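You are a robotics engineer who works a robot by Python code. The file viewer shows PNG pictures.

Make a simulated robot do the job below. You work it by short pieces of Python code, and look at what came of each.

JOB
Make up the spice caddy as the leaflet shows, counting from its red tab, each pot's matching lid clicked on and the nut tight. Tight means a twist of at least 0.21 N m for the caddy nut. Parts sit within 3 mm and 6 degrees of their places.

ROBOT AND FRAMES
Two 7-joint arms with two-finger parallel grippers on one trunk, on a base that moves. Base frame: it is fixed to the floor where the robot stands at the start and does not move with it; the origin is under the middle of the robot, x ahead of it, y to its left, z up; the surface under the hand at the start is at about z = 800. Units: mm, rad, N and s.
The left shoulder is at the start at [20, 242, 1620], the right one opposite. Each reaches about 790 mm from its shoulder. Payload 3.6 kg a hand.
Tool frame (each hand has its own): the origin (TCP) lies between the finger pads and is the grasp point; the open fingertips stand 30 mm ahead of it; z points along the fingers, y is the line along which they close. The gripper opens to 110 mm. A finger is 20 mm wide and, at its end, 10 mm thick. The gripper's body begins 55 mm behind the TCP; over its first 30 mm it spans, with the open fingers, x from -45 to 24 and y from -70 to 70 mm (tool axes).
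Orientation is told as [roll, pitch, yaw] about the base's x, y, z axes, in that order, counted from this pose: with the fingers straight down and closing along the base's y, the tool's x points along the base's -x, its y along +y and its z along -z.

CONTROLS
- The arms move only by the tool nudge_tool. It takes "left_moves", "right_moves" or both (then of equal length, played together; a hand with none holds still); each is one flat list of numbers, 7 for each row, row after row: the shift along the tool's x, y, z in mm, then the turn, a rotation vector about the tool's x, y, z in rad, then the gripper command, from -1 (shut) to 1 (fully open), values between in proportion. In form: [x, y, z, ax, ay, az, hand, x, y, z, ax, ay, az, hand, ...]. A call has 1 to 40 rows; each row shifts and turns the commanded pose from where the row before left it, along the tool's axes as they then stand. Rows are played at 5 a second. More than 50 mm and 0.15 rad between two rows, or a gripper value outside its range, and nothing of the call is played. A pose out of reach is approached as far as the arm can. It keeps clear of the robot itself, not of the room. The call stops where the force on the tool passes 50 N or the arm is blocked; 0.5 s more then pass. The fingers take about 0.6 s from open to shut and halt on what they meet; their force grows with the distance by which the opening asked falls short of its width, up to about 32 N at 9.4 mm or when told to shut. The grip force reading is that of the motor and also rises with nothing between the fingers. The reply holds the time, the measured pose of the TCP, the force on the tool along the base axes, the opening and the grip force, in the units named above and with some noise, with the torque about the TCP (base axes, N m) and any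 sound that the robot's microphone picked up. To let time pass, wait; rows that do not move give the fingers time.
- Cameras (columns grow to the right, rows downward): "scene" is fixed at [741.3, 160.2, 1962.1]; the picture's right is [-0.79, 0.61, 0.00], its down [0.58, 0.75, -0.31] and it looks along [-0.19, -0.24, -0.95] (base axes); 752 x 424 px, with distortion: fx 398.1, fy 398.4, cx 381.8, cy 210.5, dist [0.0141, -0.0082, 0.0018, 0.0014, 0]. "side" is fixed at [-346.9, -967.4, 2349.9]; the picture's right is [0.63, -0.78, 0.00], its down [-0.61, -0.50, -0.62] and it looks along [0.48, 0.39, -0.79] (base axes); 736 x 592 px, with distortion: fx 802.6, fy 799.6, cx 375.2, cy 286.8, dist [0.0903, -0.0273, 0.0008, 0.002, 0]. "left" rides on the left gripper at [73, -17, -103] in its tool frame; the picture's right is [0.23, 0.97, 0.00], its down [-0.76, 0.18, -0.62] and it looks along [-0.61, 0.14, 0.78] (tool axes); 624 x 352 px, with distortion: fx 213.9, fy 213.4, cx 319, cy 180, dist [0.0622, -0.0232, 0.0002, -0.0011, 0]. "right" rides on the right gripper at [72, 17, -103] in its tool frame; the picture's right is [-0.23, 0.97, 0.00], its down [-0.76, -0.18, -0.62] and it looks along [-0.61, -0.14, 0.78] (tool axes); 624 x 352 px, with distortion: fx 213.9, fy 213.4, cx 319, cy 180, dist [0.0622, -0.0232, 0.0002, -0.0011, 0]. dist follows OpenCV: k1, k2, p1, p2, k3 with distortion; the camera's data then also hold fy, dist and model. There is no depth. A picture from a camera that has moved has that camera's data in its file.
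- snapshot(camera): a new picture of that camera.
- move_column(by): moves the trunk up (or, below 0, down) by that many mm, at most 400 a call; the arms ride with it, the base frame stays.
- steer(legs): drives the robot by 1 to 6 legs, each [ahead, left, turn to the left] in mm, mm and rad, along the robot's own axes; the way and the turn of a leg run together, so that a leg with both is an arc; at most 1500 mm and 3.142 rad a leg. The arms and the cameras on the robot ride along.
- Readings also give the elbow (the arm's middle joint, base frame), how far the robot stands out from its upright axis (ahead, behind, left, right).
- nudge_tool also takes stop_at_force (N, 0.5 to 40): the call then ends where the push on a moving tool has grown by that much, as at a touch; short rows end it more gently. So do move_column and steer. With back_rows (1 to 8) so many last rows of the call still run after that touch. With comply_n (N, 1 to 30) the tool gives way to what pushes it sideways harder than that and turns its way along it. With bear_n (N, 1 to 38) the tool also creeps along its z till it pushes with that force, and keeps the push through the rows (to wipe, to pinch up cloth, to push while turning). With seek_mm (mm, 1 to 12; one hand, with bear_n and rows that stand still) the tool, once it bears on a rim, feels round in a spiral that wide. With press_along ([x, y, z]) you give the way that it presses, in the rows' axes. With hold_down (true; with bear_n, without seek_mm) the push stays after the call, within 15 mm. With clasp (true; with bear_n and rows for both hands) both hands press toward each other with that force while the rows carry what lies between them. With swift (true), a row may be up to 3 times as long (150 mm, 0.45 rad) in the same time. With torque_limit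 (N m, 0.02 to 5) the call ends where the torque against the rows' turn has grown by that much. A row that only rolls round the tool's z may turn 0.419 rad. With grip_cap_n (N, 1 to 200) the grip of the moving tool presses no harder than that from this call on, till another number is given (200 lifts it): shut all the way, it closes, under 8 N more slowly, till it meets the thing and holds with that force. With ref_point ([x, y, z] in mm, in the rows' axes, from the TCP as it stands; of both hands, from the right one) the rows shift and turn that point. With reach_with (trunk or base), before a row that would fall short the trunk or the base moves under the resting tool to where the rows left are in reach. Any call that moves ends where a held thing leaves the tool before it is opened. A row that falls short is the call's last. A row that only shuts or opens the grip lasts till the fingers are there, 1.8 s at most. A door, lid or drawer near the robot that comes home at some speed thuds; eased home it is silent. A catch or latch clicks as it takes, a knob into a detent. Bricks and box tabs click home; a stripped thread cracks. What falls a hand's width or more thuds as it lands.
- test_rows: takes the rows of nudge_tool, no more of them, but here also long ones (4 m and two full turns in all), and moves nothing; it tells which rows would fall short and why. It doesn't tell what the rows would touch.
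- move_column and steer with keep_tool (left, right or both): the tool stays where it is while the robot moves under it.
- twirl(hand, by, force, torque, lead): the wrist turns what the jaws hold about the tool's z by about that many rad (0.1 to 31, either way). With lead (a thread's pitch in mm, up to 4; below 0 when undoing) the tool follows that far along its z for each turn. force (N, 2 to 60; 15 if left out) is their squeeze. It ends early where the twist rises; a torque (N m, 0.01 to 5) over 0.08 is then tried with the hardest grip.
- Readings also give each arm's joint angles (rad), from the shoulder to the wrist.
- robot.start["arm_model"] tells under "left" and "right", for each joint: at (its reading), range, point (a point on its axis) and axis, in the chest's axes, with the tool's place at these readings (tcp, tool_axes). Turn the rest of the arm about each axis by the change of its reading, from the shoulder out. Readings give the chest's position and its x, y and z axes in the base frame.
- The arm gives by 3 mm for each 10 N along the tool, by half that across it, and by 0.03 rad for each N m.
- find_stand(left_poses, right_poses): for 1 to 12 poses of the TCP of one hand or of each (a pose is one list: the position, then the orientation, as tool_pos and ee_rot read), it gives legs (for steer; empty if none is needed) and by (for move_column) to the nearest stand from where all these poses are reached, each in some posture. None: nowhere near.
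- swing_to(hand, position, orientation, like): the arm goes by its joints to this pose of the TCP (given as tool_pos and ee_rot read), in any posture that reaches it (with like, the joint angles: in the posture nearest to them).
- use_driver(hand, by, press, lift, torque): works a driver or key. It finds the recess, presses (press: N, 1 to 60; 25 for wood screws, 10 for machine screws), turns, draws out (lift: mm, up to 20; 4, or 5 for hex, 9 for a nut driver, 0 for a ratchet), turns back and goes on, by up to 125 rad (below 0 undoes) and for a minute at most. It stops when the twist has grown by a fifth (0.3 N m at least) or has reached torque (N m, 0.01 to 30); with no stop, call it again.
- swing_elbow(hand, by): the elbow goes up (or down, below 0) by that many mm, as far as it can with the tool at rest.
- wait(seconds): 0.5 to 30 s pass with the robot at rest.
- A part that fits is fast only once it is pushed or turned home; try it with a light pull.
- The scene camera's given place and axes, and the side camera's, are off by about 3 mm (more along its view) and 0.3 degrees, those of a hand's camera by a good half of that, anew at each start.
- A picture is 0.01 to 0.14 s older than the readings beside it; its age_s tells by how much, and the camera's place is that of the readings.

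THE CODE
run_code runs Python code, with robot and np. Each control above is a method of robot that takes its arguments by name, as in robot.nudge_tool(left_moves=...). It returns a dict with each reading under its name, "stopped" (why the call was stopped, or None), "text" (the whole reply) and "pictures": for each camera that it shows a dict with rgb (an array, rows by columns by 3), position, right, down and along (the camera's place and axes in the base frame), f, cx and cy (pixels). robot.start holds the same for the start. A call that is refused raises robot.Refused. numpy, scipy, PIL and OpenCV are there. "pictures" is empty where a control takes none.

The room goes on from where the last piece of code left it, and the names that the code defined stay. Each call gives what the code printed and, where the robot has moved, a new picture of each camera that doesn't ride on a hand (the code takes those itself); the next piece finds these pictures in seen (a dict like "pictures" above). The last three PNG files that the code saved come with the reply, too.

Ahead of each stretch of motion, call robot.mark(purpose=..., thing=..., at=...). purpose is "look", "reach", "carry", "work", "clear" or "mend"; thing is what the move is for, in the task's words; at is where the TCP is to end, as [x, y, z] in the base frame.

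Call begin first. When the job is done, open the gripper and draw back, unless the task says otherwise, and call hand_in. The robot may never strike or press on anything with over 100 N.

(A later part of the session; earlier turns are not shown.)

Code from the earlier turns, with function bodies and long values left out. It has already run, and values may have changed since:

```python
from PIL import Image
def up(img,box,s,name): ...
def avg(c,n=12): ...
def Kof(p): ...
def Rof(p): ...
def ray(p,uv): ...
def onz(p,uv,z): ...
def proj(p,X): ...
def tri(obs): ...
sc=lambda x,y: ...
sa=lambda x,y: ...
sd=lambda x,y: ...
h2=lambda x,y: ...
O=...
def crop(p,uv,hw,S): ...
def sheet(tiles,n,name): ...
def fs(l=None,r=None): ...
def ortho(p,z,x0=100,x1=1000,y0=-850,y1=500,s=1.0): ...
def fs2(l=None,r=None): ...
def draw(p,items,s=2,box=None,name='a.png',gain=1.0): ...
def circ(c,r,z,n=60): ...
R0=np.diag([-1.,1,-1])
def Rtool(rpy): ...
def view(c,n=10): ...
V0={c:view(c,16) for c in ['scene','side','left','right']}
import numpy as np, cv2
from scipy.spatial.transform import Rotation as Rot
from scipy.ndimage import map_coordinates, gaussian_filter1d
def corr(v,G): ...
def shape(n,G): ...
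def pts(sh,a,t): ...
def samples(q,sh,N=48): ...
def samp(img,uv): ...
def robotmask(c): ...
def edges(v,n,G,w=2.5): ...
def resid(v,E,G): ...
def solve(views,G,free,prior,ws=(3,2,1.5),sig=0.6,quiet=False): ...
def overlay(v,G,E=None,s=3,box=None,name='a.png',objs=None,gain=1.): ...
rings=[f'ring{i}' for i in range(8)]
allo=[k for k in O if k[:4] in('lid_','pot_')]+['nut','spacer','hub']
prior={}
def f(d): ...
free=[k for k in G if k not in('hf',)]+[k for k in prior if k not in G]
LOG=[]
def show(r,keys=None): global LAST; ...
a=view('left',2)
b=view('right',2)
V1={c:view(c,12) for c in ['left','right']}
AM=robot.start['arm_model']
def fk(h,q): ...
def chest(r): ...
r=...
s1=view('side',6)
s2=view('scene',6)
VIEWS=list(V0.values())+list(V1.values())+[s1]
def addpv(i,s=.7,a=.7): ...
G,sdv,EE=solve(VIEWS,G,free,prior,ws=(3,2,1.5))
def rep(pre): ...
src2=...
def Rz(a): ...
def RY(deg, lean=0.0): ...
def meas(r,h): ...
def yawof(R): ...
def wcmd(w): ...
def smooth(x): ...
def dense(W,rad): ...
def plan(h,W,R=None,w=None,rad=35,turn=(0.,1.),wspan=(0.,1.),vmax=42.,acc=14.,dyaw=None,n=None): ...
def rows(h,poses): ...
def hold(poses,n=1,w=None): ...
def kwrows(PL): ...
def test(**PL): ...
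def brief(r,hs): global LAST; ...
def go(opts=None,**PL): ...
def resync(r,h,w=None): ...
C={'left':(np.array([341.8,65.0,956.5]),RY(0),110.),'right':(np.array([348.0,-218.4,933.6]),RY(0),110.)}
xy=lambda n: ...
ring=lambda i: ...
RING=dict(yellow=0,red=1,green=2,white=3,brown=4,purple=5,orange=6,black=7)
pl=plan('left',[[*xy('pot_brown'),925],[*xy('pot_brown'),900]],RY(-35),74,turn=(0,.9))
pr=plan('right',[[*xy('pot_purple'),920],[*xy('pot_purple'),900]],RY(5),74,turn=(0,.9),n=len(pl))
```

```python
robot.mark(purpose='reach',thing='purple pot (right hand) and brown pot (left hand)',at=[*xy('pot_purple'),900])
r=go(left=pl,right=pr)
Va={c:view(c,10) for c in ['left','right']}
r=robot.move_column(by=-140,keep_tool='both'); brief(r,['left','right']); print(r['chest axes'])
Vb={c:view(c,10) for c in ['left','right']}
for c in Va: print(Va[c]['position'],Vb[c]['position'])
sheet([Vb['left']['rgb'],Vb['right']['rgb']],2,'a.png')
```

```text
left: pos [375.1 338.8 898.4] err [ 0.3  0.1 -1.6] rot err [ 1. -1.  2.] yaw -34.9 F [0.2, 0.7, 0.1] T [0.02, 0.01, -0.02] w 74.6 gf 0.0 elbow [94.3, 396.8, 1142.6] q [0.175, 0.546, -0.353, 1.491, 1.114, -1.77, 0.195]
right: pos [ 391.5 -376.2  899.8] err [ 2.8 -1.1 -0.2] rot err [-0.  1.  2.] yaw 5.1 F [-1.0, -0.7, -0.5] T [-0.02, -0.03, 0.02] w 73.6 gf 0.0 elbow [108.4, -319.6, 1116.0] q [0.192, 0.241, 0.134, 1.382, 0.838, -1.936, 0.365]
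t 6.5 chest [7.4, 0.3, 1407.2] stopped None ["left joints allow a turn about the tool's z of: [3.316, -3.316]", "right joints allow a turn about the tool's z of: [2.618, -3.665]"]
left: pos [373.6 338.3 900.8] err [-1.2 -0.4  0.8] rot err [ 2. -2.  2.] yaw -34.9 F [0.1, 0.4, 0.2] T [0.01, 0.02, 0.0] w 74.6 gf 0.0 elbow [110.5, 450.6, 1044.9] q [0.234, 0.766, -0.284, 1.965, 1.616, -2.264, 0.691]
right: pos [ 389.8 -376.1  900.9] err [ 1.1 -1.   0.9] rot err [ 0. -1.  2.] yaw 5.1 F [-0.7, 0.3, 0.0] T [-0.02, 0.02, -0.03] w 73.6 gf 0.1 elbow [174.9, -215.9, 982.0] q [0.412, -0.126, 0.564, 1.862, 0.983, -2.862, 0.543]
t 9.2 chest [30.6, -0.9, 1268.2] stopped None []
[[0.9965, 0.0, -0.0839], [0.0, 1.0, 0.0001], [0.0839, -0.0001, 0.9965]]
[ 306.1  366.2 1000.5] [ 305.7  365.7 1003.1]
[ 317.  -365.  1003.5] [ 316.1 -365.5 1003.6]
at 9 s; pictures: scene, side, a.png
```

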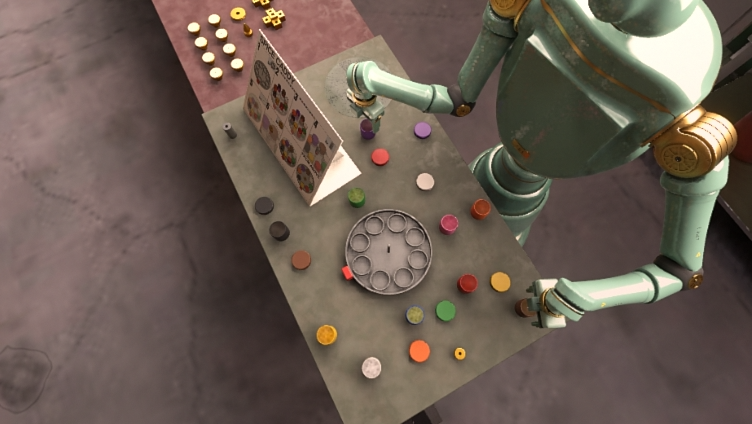

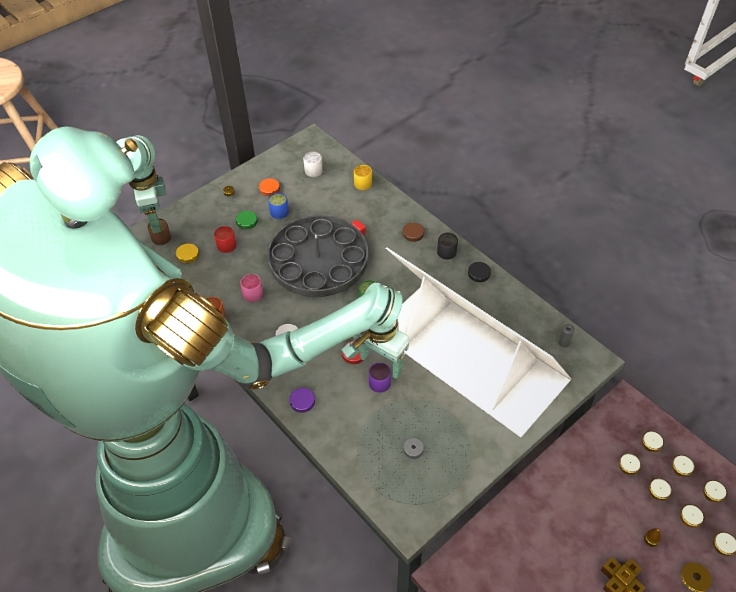

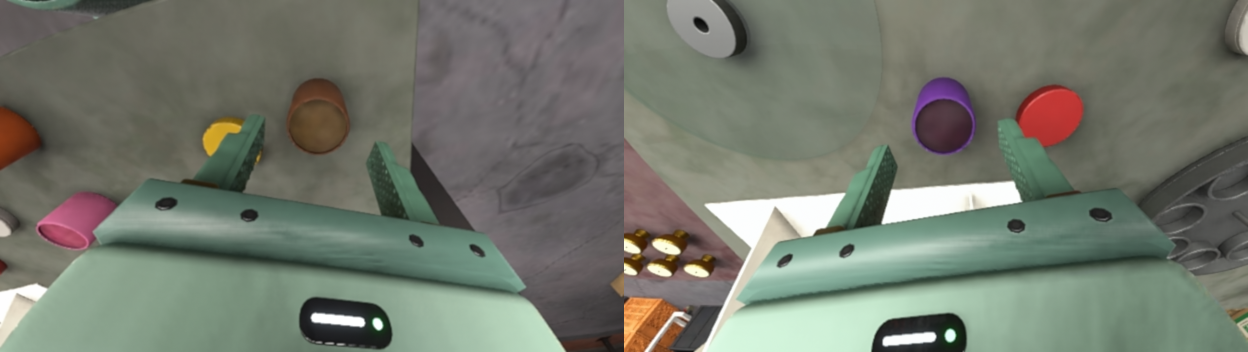

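```python
src3='''
def bodymask(c):
    m=np.zeros((352,624),np.uint8)
    poly={'left':[(0,335),(60,265),(92,240),(92,222),(148,175),(484,230),(528,288),(566,351),(0,351)],'right':[(70,351),(108,300),(142,246),(497,186),(554,243),(560,266),(623,335),(623,351)]}[c]
    cv2.fillPoly(m,[np.array(poly)],1); return m>0
BM={c:bodymask(c) for c in('left','right')}
_shape=shape
def shape(n,G):
    if n.startswith('hp'): return G[n+'.x'],G[n+'.y'],G['rp'],G[n+'.z'],G[n+'.z']+G['hp'],'cyl'
    if n.startswith('hl'): return G[n+'.x'],G[n+'.y'],G['rl'],G[n+'.z'],G[n+'.z']+G['hl'],'cyl'
    return _shape(n,G)
def hidden(q,X,n,v,G,m=1.5):
    Cc=q['position']; bad=np.zeros(len(X),bool)
    for o in v.get('occ',v['objs']):
        if o==n: continue
        x,y,r,z0,z1,kind=shape(o,G)
        if kind=='ridge': continue
        if kind=='top': z0=G['zt']
        z=np.linspace(z0,z1,12); t=(z[None]-Cc[2])/(X[:,2:]-Cc[2])
        px=Cc[0]+t*(X[:,:1]-Cc[0]); py=Cc[1]+t*(X[:,1:2]-Cc[1])
        bad|=((np.hypot(px-x,py-y)<r+m)&(t<1)&(t>0)).any(1)
    return bad
_edges=edges
def edges(v,n,G,w=2.5):
    if v['cam'] in BM: v.setdefault('mask',BM[v['cam']])
    e=_edges(v,n,G,w)
    if e is None: return None
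    q=corr(v,G); X=pts(shape(n,G),e['a'],e['t']); ok=~hidden(q,X,n,v,G)
    if ok.sum()<10: return None
    return {k:(x if k=='n' else x[ok]) for k,x in e.items()}
MOUNT={'left':np.array([72.5,-17,-102.7]),'right':np.array([72.5,17,-102.7])}
NV=[4]
def reg(v,objs,h=None):
    v['objs']=list(objs)
    if v['cam'] in BM:
        v['id']=NV[0]; NV[0]+=1; addpv(v['id'],.6,.8); v['cmd']=C[v['cam']]; v['read']=meas(LAST,v['cam'])
    VIEWS.append(v); return v
def toolof(v,G):
    # best estimate of the TCP at the time of that picture
    q=corr(v,{k:x for k,x in G.items() if k.startswith(f"v{v['id']}.")})
    return q['position']-v['read'][1]@MOUNT[v['cam']]
'''
open('fit2.py','w').write(src3); exec(src3)
TABLE=list(allo)
for V in (Va,Vb):
    reg(V['left'],['pot_brown','lid_yellow','pot_pink','pot_orange','lid_white'])
    reg(V['right'],['pot_purple','lid_red','hub','lid_white','ring5','ring4','rim'])
s3=reg(view('side',6),['rim']+rings)
import time; t0=time.time()
G,sdv,EE=solve(VIEWS,G,free,prior,ws=(3,2,1.5)); print(time.time()-t0)
rep(['v4','v5','v6','v7','left','right','zt','tray','pot_purple','pot_brown','r','h','bias'])
for V in (Va,Vb):
    for c in V: print(c,(toolof(V[c],G)-C[c][0]).round(1))
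sheet([overlay(Vb[c],G,s=2.4,box=(0,0,624,240),name=None) for c in Vb],1,'a.png')
overlay(s3,G,s=9,box=(262,205,375,302),name='b.png')
```

```text
med res [('scene', None, 0.18), ('side', None, 0.13), ('left', 0, 0.15), ('right', 1, 0.18), ('left', 2, 0.18), ('right', 3, 0.17), ('side', None, 0.13), ('left', 4, 0.19), ('right', 5, 0.14), ('left', 6, 0.21), ('right', 7, 0.17), ('side', None, 0.13)]
5.2477734088897705
pot_purple.x 388.06±1.02 | pot_purple.y -375.72±0.96 | pot_brown.x 374.03±0.97 | pot_brown.y 338.40±0.91 | hub.x 305.08±1.16 | hub.y -533.18±1.14 | zt 798.86±1.42 | rl 27.76±0.08 | hl 12.01±0.18 | rp 24.84±0.07 | hp 48.29±0.16 | tray.x 576.76±0.88 | tray.y -22.49±0.79 | rr 27.13±0.05 | hr 20.53±0.15 | ht 26.08±0.27 | rs 13.69±0.26 | hs 56.80±1.01 | rh 19.19±0.23 | hh 17.72±0.56 | rn 14.11±0.23 | hn0 5.26±0.59 | hn 14.13±0.53 | bias.scene -0.19±0.03 | bias.side -0.21±0.03 | left.0 0.58±0.90 | left.1 1.15±1.03 | left.2 -0.45±1.35 | left.3 0.24±0.87 | left.4 1.38±0.95 | left.5 0.56±1.05 | bias.left -0.27±0.05 | right.0 -0.79±0.95 | right.1 -0.20±1.04 | right.2 1.87±1.36 | right.3 1.86±0.97 | right.4 0.02±0.95 | right.5 -0.52±1.04 | bias.right -0.21±0.05 | v4.0 -0.02±0.41 | v4.1 0.40±0.40 | v4.2 -0.65±0.39 | v4.3 -0.16±0.73 | v4.4 -0.21±0.67 | v4.5 0.12±0.56 | v5.0 -0.03±0.36 | v5.1 -0.26±0.36 | v5.2 -0.21±0.35 | v5.3 -0.36±0.73 | v5.4 0.18±0.60 | v5.5 0.67±0.54 | v6.0 0.28±0.41 | v6.1 -0.46±0.40 | v6.2 0.49±0.39 | v6.3 -0.36±0.73 | v6.4 -0.63±0.67 | v6.5 -0.30±0.57 | v7.0 0.58±0.36 | v7.1 0.01±0.36 | v7.2 -0.43±0.35 | v7.3 -0.22±0.73 | v7.4 -0.48±0.61 | v7.5 -0.77±0.54
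left [ 0.5  0.2 -1.4]
right [ 1.7 -0.3  0.9]
left [ 0.3 -0.  -0.2]
right [ 1.  -0.2  1.3]
at 9 s; pictures: a.png, b.png
```

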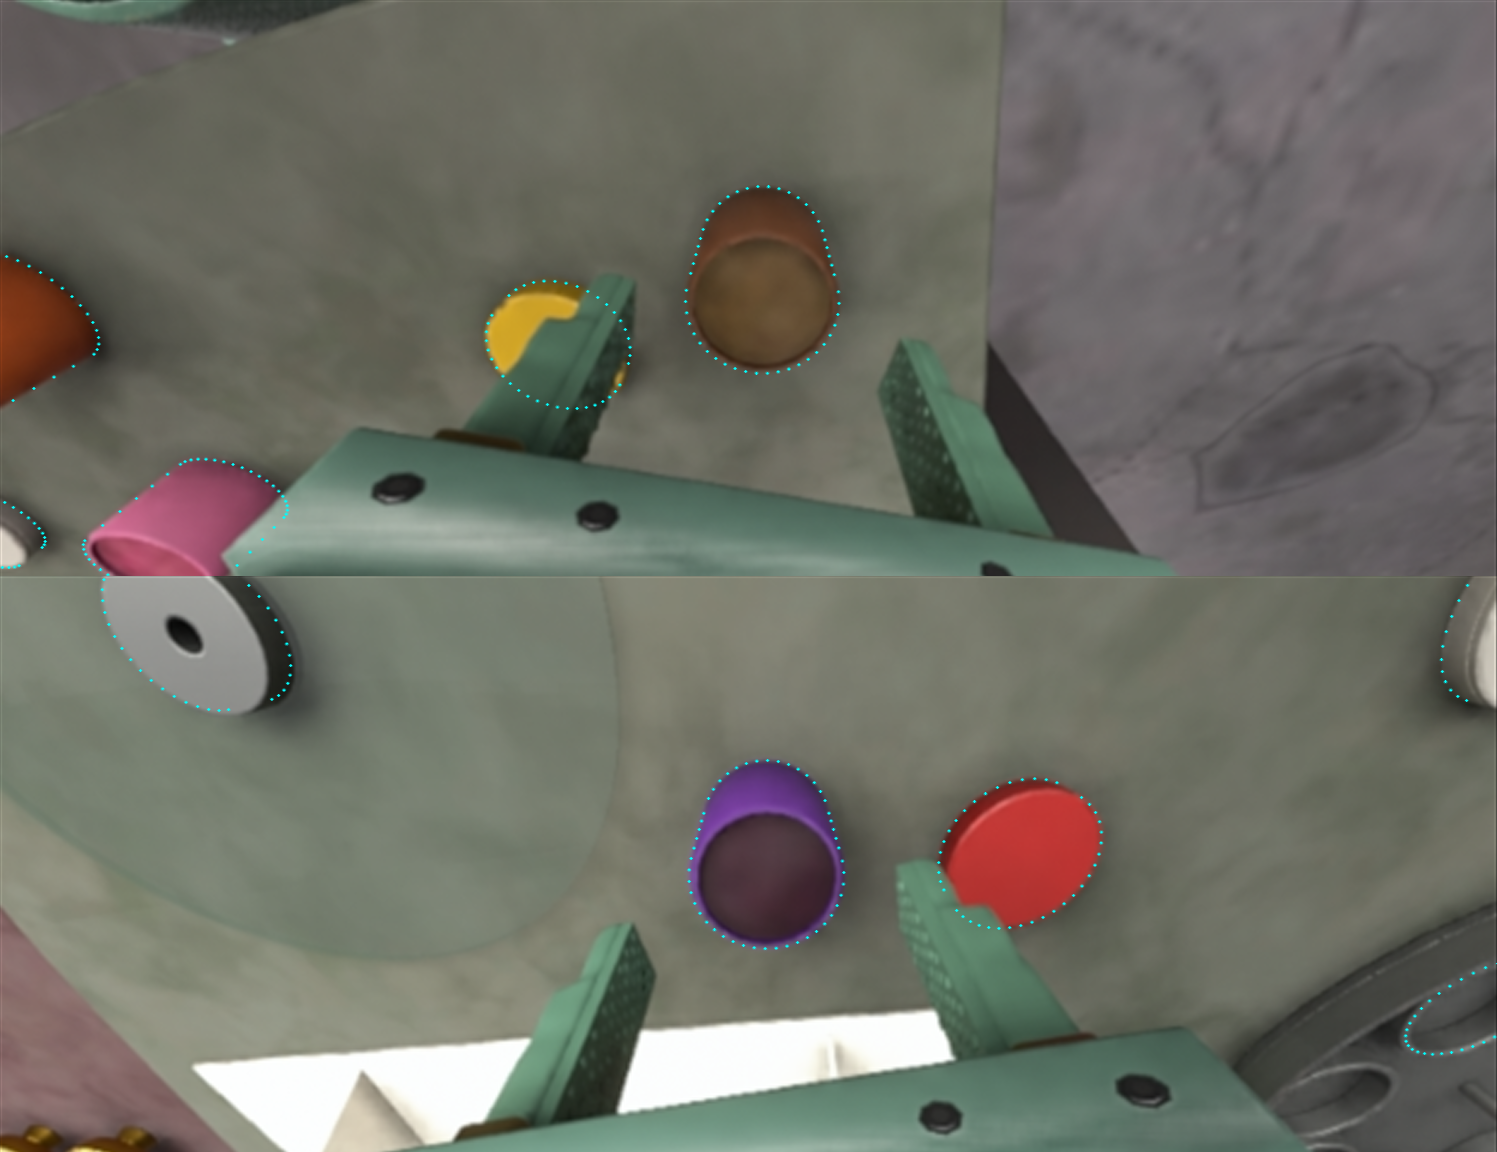

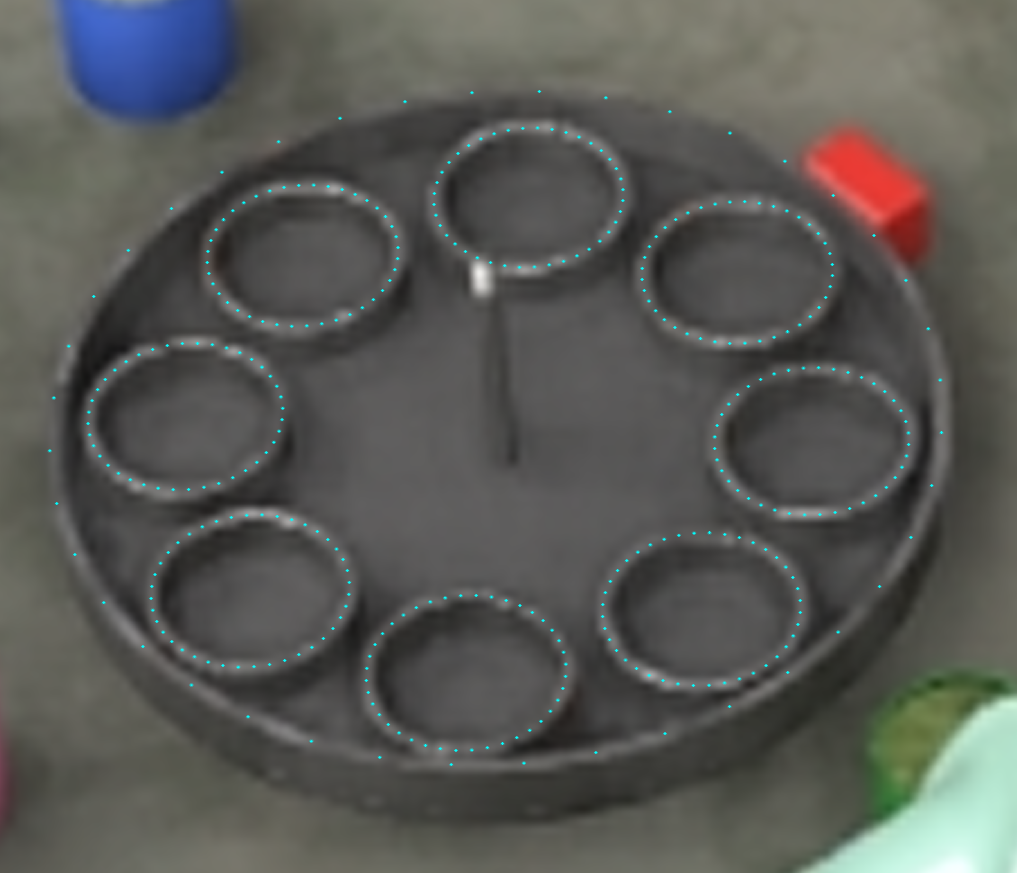

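```python
def believe(h,v): C[h]=(toolof(v,G),C[h][1],C[h][2])
believe('right',Vb['right']); believe('left',Vb['left'])
ZP=G['zt']+56
robot.mark(purpose='reach',thing='purple pot',at=[*xy('pot_purple'),ZP])
p=hold(plan('right',[[*xy('pot_purple'),ZP]]),1,42)
r=go(right=p)
vg=view('right',8)
pc=plan('right',[[*xy('pot_purple'),ZP+50],[*ring(5),ZP+55],[*ring(5),ZP+31]],RY(5),rad=30)
test(right=pc)
Image.fromarray(vg['rgb']).resize((1248,704),Image.LANCZOS).save('a.png')
```

```text
right: pos [ 389.8 -375.7  855.1] err [1.7 0.  0.2] rot err [1. 2. 4.] yaw 5.2 F [0.0, -0.6, 0.8] T [0.0, -0.01, 0.0] w 48.5 gf 21.0 elbow [144.3, -248.3, 969.6] q [0.298, -0.023, 0.459, 1.765, 0.89, -2.541, 0.435]
t 10.8 chest [31.1, 0.5, 1267.5] stopped None ["right joints allow a turn about the tool's z of: [0.873, -3.84]"]
test {'right': 13} every row is in reach
at 11 s; pictures: scene, side, a.png
```

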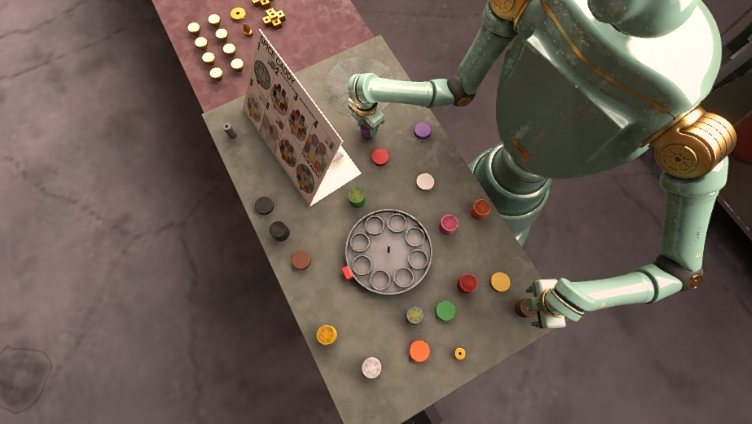

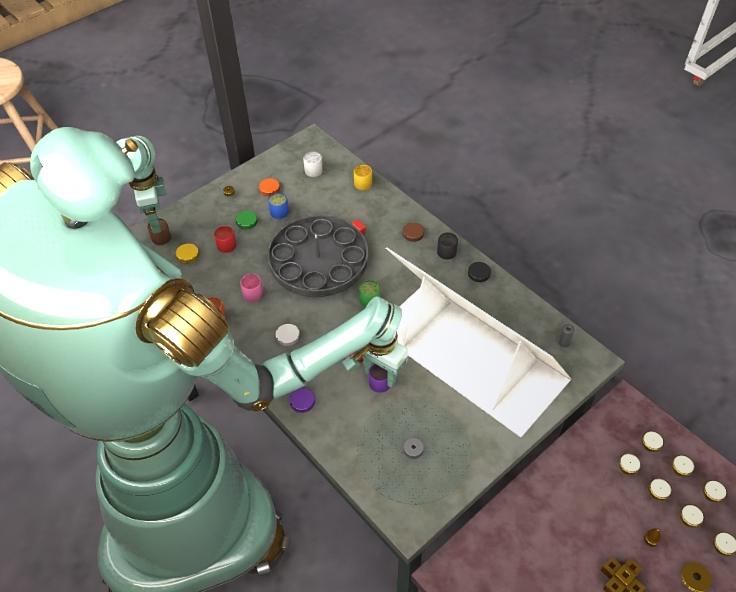

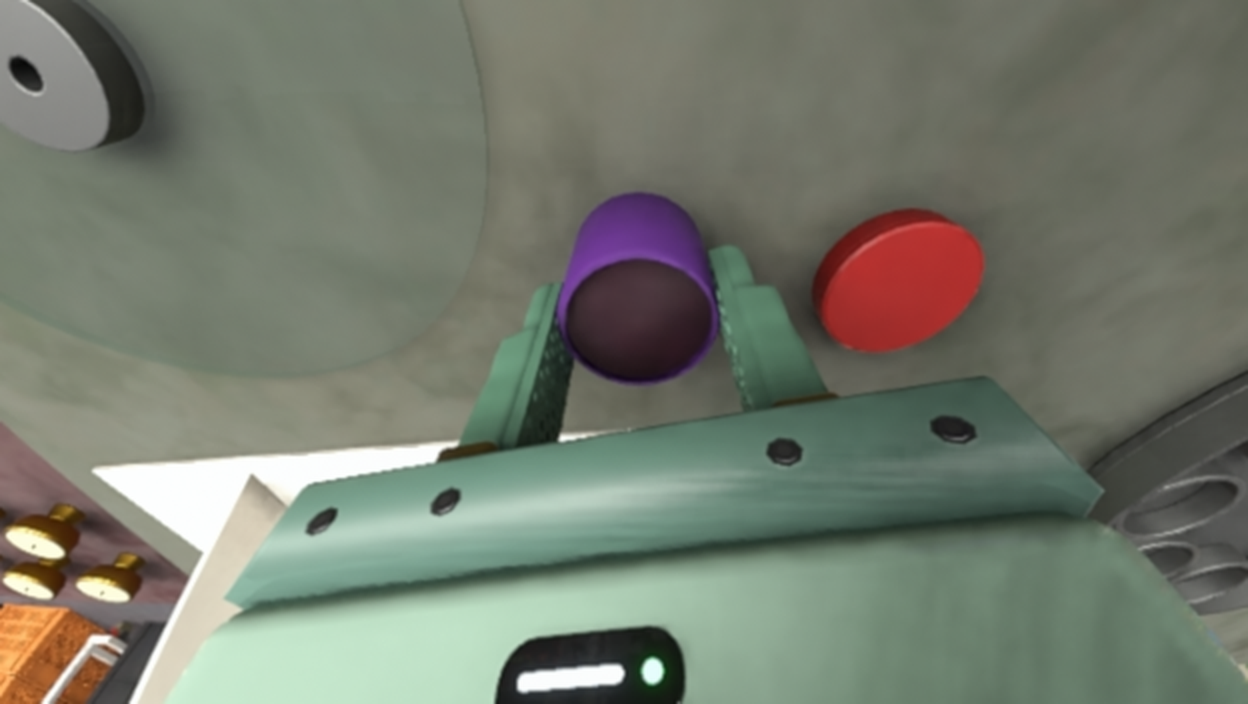

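```python
reg(vg,['lid_red','rim','ring5','ring6']); vg['occ']=['lid_red','pot_purple']
robot.mark(purpose='carry',thing='purple pot',at=[*ring(5),ZP+8])
r=go(right=pc)
TABLE.remove('pot_purple')
def held(v,kind,col,zoff,dxy=(0,0)):
    n=f"{kind}{v['id']}_{col}"; T=toolof(v,G)
    for k,x,s in zip('xyz',T+[dxy[0],dxy[1],-zoff],(3,3,1.0)):
        G[f'{n}.{k}']=x; prior[f'{n}.{k}']=(x,s); free.append(f'{n}.{k}')
    v['objs'].append(n); return n
def near(v,R=330,names=None):
    T=C[v['cam']][0]; return [n for n in (names or TABLE) if np.linalg.norm(xy(n)-T[:2])<R]
v=view('right',12); reg(v,near(v)+rings+['rim']); n=held(v,'hp','purple',56)
G,sdv,EE=solve(VIEWS,G,free,prior,ws=(3,2,1.5),quiet=True)
rep([n,f"v{v['id']}",'right','zt','tray','r','h','R','ph'])
print('tool',toolof(v,G).round(1),'pot-ring',(xy(n)-ring(5)).round(2))
overlay(v,G,s=2.4,box=(0,0,624,240),name='a.png')
overlay(v,G,s=7,box=(230,50,410,200),name='b.png',gain=1.5)
```

```text
right: pos [505.3 -74.8 884.6] err [-0.4 -0.7 -1.3] rot err [ 1. -1.  3.] yaw 5.2 F [0.1, 0.5, -1.8] T [0.03, 0.04, -0.01] w 48.5 gf 21.2 elbow [284.3, -261.4, 1057.0] q [0.864, 0.127, -0.867, 1.251, 1.374, -2.122, 1.395]
t 15.1 chest [31.2, 0.5, 1267.3] stopped None ["right joints allow a turn about the tool's z of: [1.92, -4.363]"]
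hub.x 305.77±1.07 | hub.y -532.23±1.03 | zt 799.45±0.85 | rl 27.71±0.07 | hl 12.12±0.16 | rp 24.75±0.06 | hp 48.42±0.13 | tray.x 576.66±0.83 | tray.y -22.46±0.76 | Rc 87.73±0.11 | ph -0.16±0.00 | rr 27.16±0.04 | hr 20.71±0.13 | Rt 124.09±0.16 | ht 26.41±0.24 | rs 13.61±0.26 | hs 56.96±1.02 | rh 20.26±0.18 | hh 16.43±0.41 | rn 14.06±0.23 | hn0 5.38±0.59 | hn 14.18±0.52 | right.0 -0.30±0.87 | right.1 0.20±0.83 | right.2 2.09±0.97 | right.3 1.63±0.83 | right.4 0.12±0.82 | right.5 -0.18±0.93 | v9.0 0.23±0.38 | v9.1 0.14±0.34 | v9.2 0.43±0.33 | v9.3 -0.55±0.71 | v9.4 0.47±0.56 | v9.5 0.21±0.48 | hp9_purple.x 505.00±0.84 | hp9_purple.y -74.79±0.77 | hp9_purple.z 829.69±0.82
tool [505.1 -74.5 885.6] pot-ring [-0.66 -0.79]
at 15 s; pictures: scene, side, a.png, b.png
```

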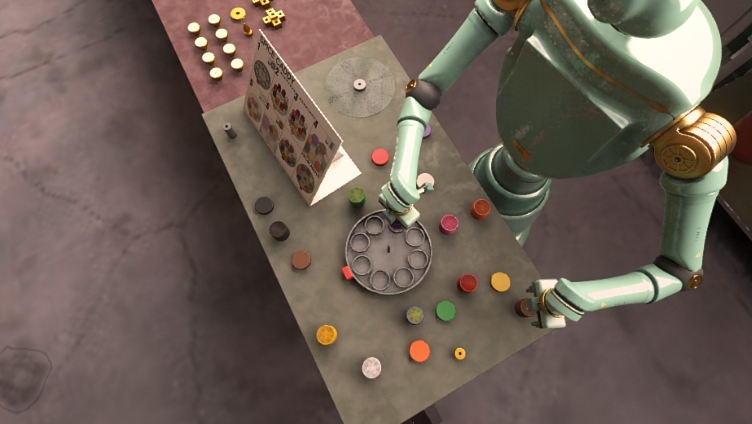

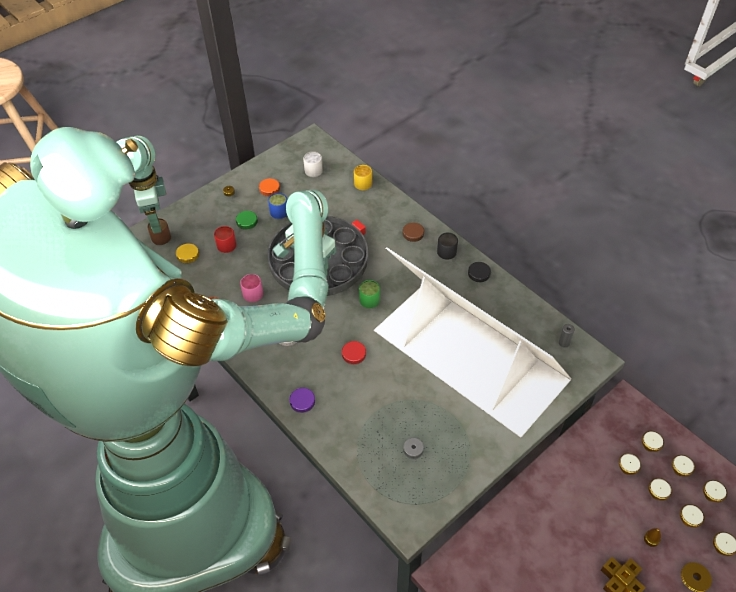

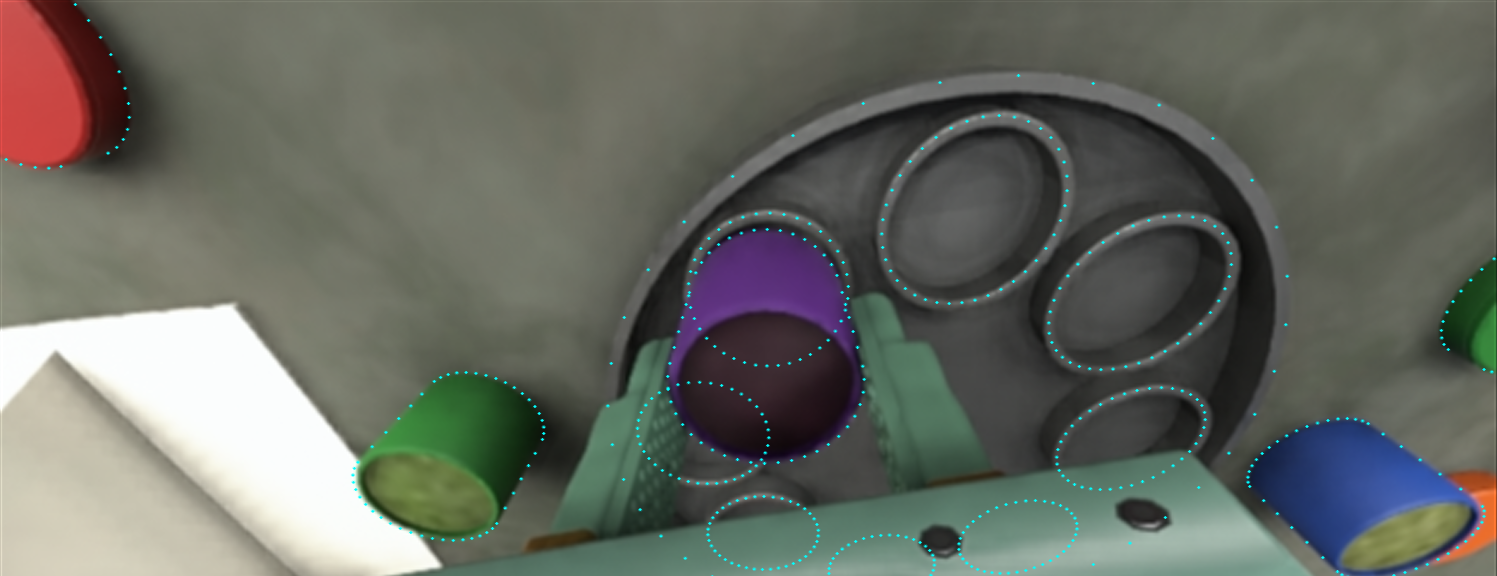

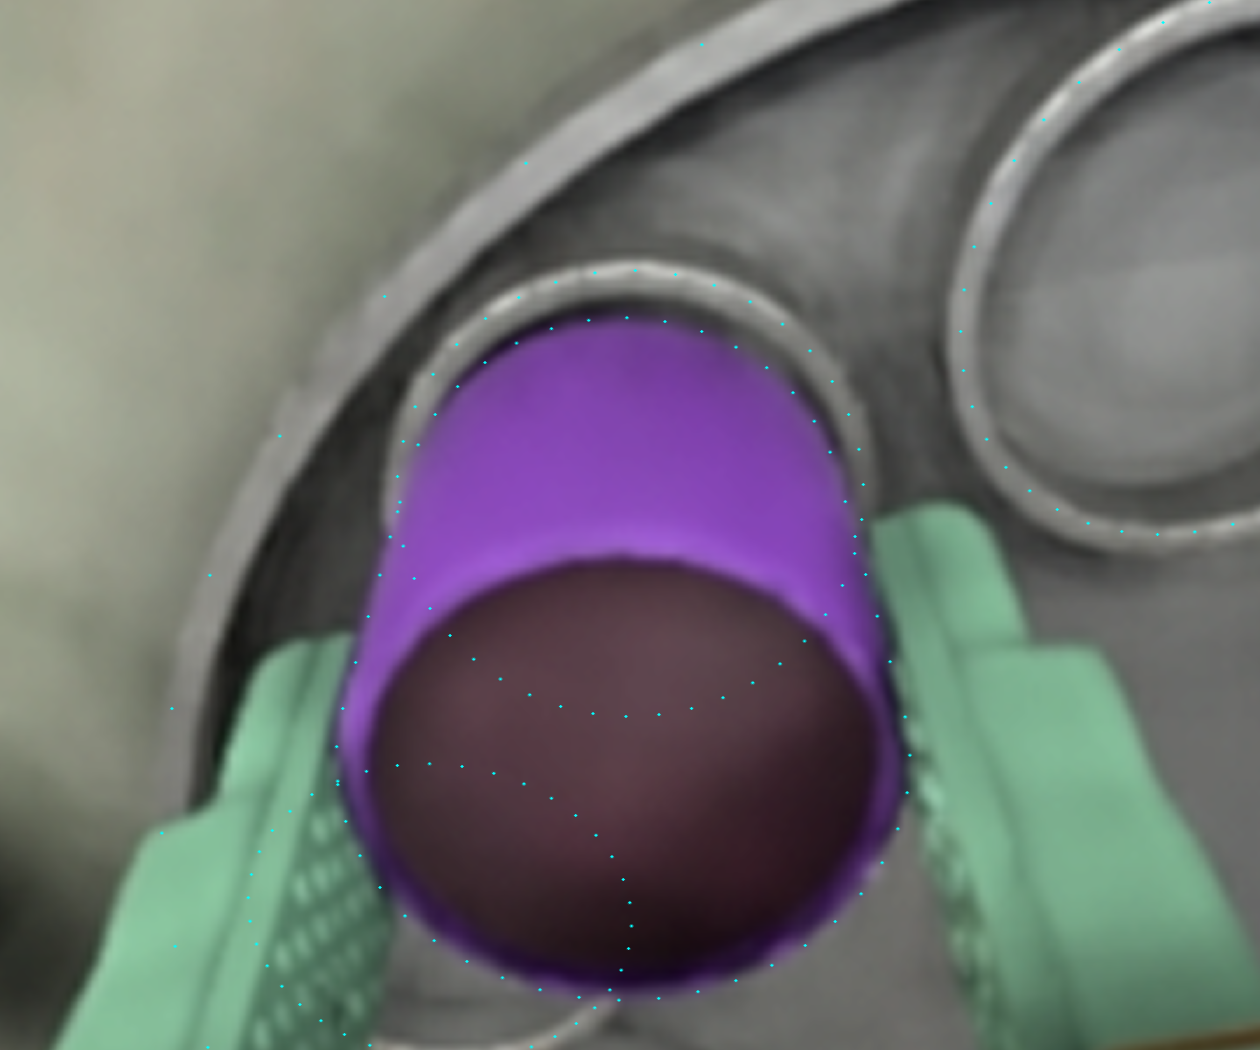

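```python
believe('right',v)
def line(h,pts_,w=None):
    return [(np.array(p,float),C[h][1],C[h][2] if w is None else w) for p in pts_]
t=C['right'][0][:2]-(xy(n)-ring(5)); z=C['right'][0][2]
zs=[z-4,z-8,z-12,z-16,z-19,z-21.5,z-24,z-26.5,z-29]
r=go(dict(stop_at_force=5),right=line('right',[[*t,k] for k in zs]))
print(r['text'])
v=view('right',8)
overlay(v,G,s=5,box=(200,30,450,210),name='b.png',gain=1.5,objs=rings)
```

```text
right: pos [506.2 -73.5 862.5] err [0.4 0.2 5.9] rot err [ 1. -4.  2.] yaw 5.1 F [1.7, 0.8, -0.9] T [0.01, -0.04, 0.02] w 48.5 gf 21.0 elbow [280.8, -256.4, 1052.3] q [0.846, 0.117, -0.88, 1.192, 1.304, -2.026, 1.321]
t 17.3 chest [31.2, 0.6, 1267.3] stopped stopped in row 8 (right hand): the force on the tool changed by as much as was asked; the commanded pose now lies on the row's line, as far along as the tool got ["right joints allow a turn about the tool's z of: [1.92, -4.363]", "stopped in row 8 (right hand): the force on the tool changed by as much as was asked; the commanded pose now lies on the row's line, as far along as the tool got"]
time_s: 17.3
left_tool_pos: [374.8, 338.4, 898.2]
left_ee_rot: [0.001, 0.0, -0.609]
left_force: [1.3, -0.3, 0.7]
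left_wrist_torque: [-0.01, -0.01, 0.01]
left_grip_width: 74.6
left_grip_force: 0.2
left_joint angles: [0.236, 0.768, -0.284, 1.967, 1.621, -2.265, 0.695]
left_elbow: [113.8, 452.6, 1042.4]
right_tool_pos: [506.2, -73.5, 862.5]
right_ee_rot: [0.001, -0.004, 0.089]
right_force: [1.7, 0.8, -0.9]
right_wrist_torque: [0.01, -0.04, 0.02]
right_grip_width: 48.5
right_grip_force: 21.0
right_joint angles: [0.846, 0.117, -0.88, 1.192, 1.304, -2.026, 1.321]
right_elbow: [280.8, -256.4, 1052.3]
right joints allow a turn about the tool's z of: [1.92, -4.363]
trunk travel left (down, up): [-381.0, 382.0]
robot x, y, heading: [0.8, 1.0, -0.0]
stands out: [557.0, 270.0, 530.0, 333.0]
chest position: [31.2, 0.6, 1267.3]
chest axes: [[0.9964, 0.0, -0.0851], [0.0, 1.0, -0.0001], [0.0851, 0.0002, 0.9964]]
stopped in row 8 (right hand): the force on the tool changed by as much as was asked; the commanded pose now lies on the row's line, as far along as the tool got
at 17 s; pictures: scene, side, b.png
```

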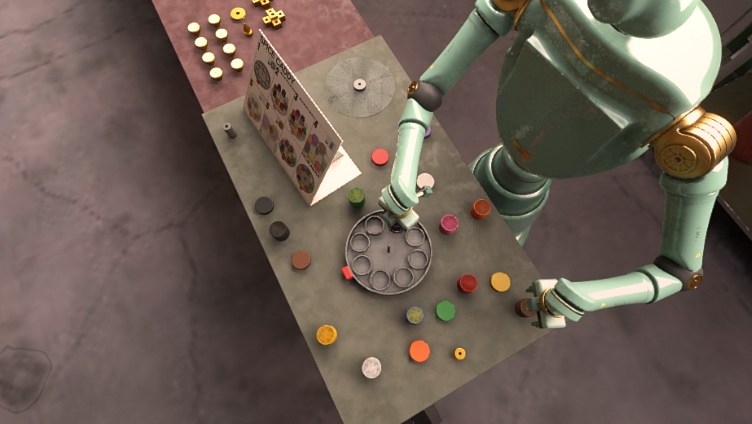

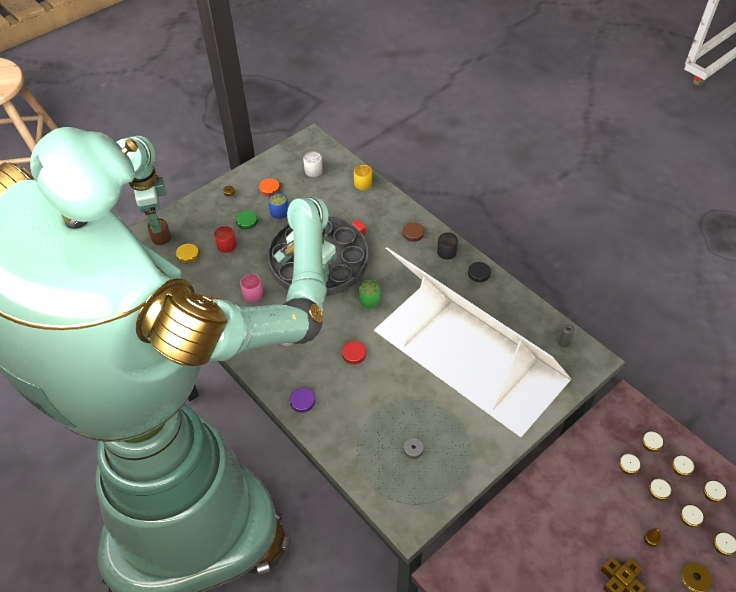

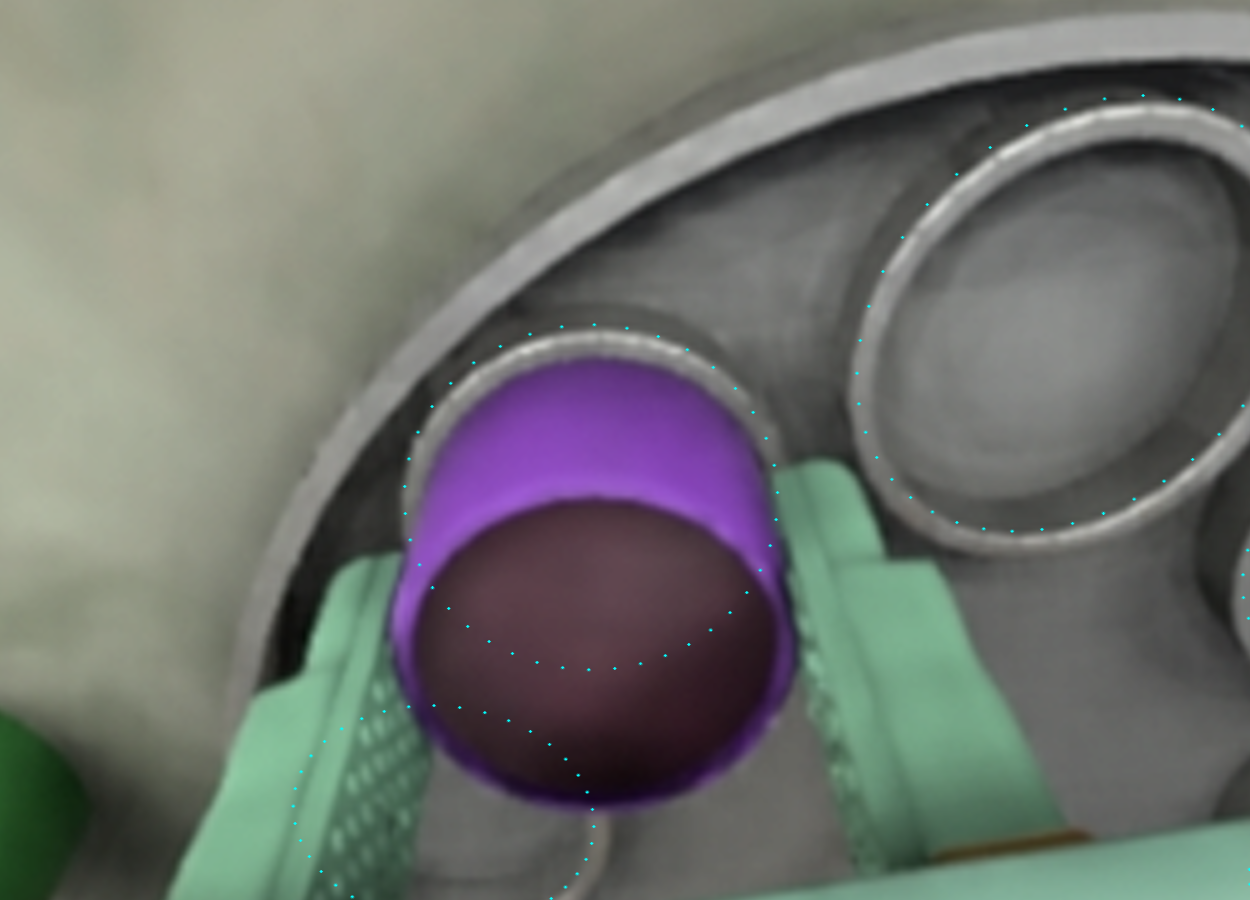

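```python
def local(v,objs,freek,pri=None,G0=None,ws=(4,2.5,1.5)):
    # fit only the given keys on one or more pictures, leaving the main model alone
    vs=v if isinstance(v,list) else [v]
    vs=[dict(x,objs=list(objs)) for x in vs]
    g,s,E=solve(vs,G0 or G,list(freek),pri or {},ws=ws,quiet=True); return g,s,E
print(v['position'],LAST['right_tool_pos'],v['position']-meas(LAST,'right')[1]@MOUNT['right'])
v['id']=999; pv=[f'v999.{i}' for i in range(6)]; pp={k:(0,3 if i<3 else 3) for i,k in enumerate(pv)}
for objs in (['pot_green','lid_red','pot_pink','pot_blue'],rings):
    g,s,E=local(v,objs,pv,pp); print(objs[0],[round(g[k],2) for k in pv],[round(s[k],2) for k in pv],[e['n'] for e in E[0]])
for c in('scene','side'):
    w=view(c,6); g,s,E=local(w,['ring0','ring1','ring7']+(['ring2','ring3'] if c=='scene' else []),['tray.x','tray.y']); g0,_,_=local(V0['scene'] if c=='scene' else s3,['ring0','ring1','ring7']+(['ring2','ring3'] if c=='scene' else []),['tray.x','tray.y'])
    print(c,g['tray.x']-g0['tray.x'],g['tray.y']-g0['tray.y'])
```

```text
[433.1 -63.2 965.8] [506.2, -73.5, 862.5] [507.22359045 -73.54996163 863.37387231]
pot_green [np.float64(0.26), np.float64(-1.51), np.float64(-0.92), np.float64(-0.75), np.float64(2.61), np.float64(-1.45)] [np.float64(0.61), np.float64(0.58), np.float64(0.23), np.float64(2.76), np.float64(1.64), np.float64(0.47)] ['pot_green', 'pot_blue']
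ring0 [np.float64(-0.23), np.float64(-1.3), np.float64(-0.36), np.float64(-0.87), np.float64(2.83), np.float64(-1.64)] [np.float64(0.3), np.float64(0.39), np.float64(0.26), np.float64(2.19), np.float64(1.65), np.float64(1.12)] ['ring2', 'ring3', 'ring4', 'ring5', 'ring6']
scene 0.006067366363026849 -0.017932355204472117
side 0.016417692382447058 -0.15903809217126508
at 17 s; pictures: none, as the robot has not moved
```

```python
C['right']=(np.array([*t,862.8]),RY(5),42.)
G['hf']=7.
INP=[]
def seat(col):
    n='inp_'+col; G[n+'.x'],G[n+'.y']=ring(RING[col]); INP.append(n)
    for k in 'xy': prior[f'{n}.{k}']=(G[f'{n}.{k}'],.7); free.append(f'{n}.{k}')
    if 'hf' not in free: free.append('hf'); prior['hf']=(7.,1.5)
def addpv(i,s=.8,a=.9):
    for j in range(6):
        k=f'v{i}.{j}'; prior[k]=(0.,s if j<3 else a)
        if k not in free: free.append(k)
for i in range(NV[0]): addpv(i)
seat('purple')
def letgo(h,w):
    return [(C[h][0],C[h][1],w)]
def after(h,first,*a,**k):
    # plan on from the end of 'first'
    keep=C[h]; C[h]=first[-1]
    try: return list(first)+plan(h,*a,**k)
    finally: C[h]=keep
ZP=G['zt']+56
P_=xy('pot_orange')
p=hold(after('right',letgo('right',62),[[*t,915],[*P_,915],[*P_,ZP]],RY(45),72,turn=(.12,.82),wspan=(.15,.5),rad=25),1,42)
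if test(right=p):
    robot.mark(purpose='clear',thing='purple pot',at=[*t,900])
    robot.mark(purpose='reach',thing='orange pot',at=[*P_,ZP])
    r=go(right=p)
    vg=view('right',6)
    Image.fromarray(vg['rgb']).resize((1248,704),Image.LANCZOS).save('a.png')
```

```text
test {'right': 15} every row is in reach
right: pos [285.2  46.5 856.8] err [ 1.1 -0.3  1.3] rot err [-2. -2.  1.] yaw 45.0 F [0.8, 0.0, -0.2] T [0.01, -0.01, -0.02] w 48.2 gf 21.0 elbow [219.8, -232.2, 1006.0] q [0.639, 0.061, -1.306, 1.74, 1.381, -2.265, 1.435]
t 21.2 chest [31.1, 0.6, 1267.6] stopped None ["right joints allow a turn about the tool's z of: [1.745, -4.363]"]
at 21 s; pictures: scene, side, a.png
```

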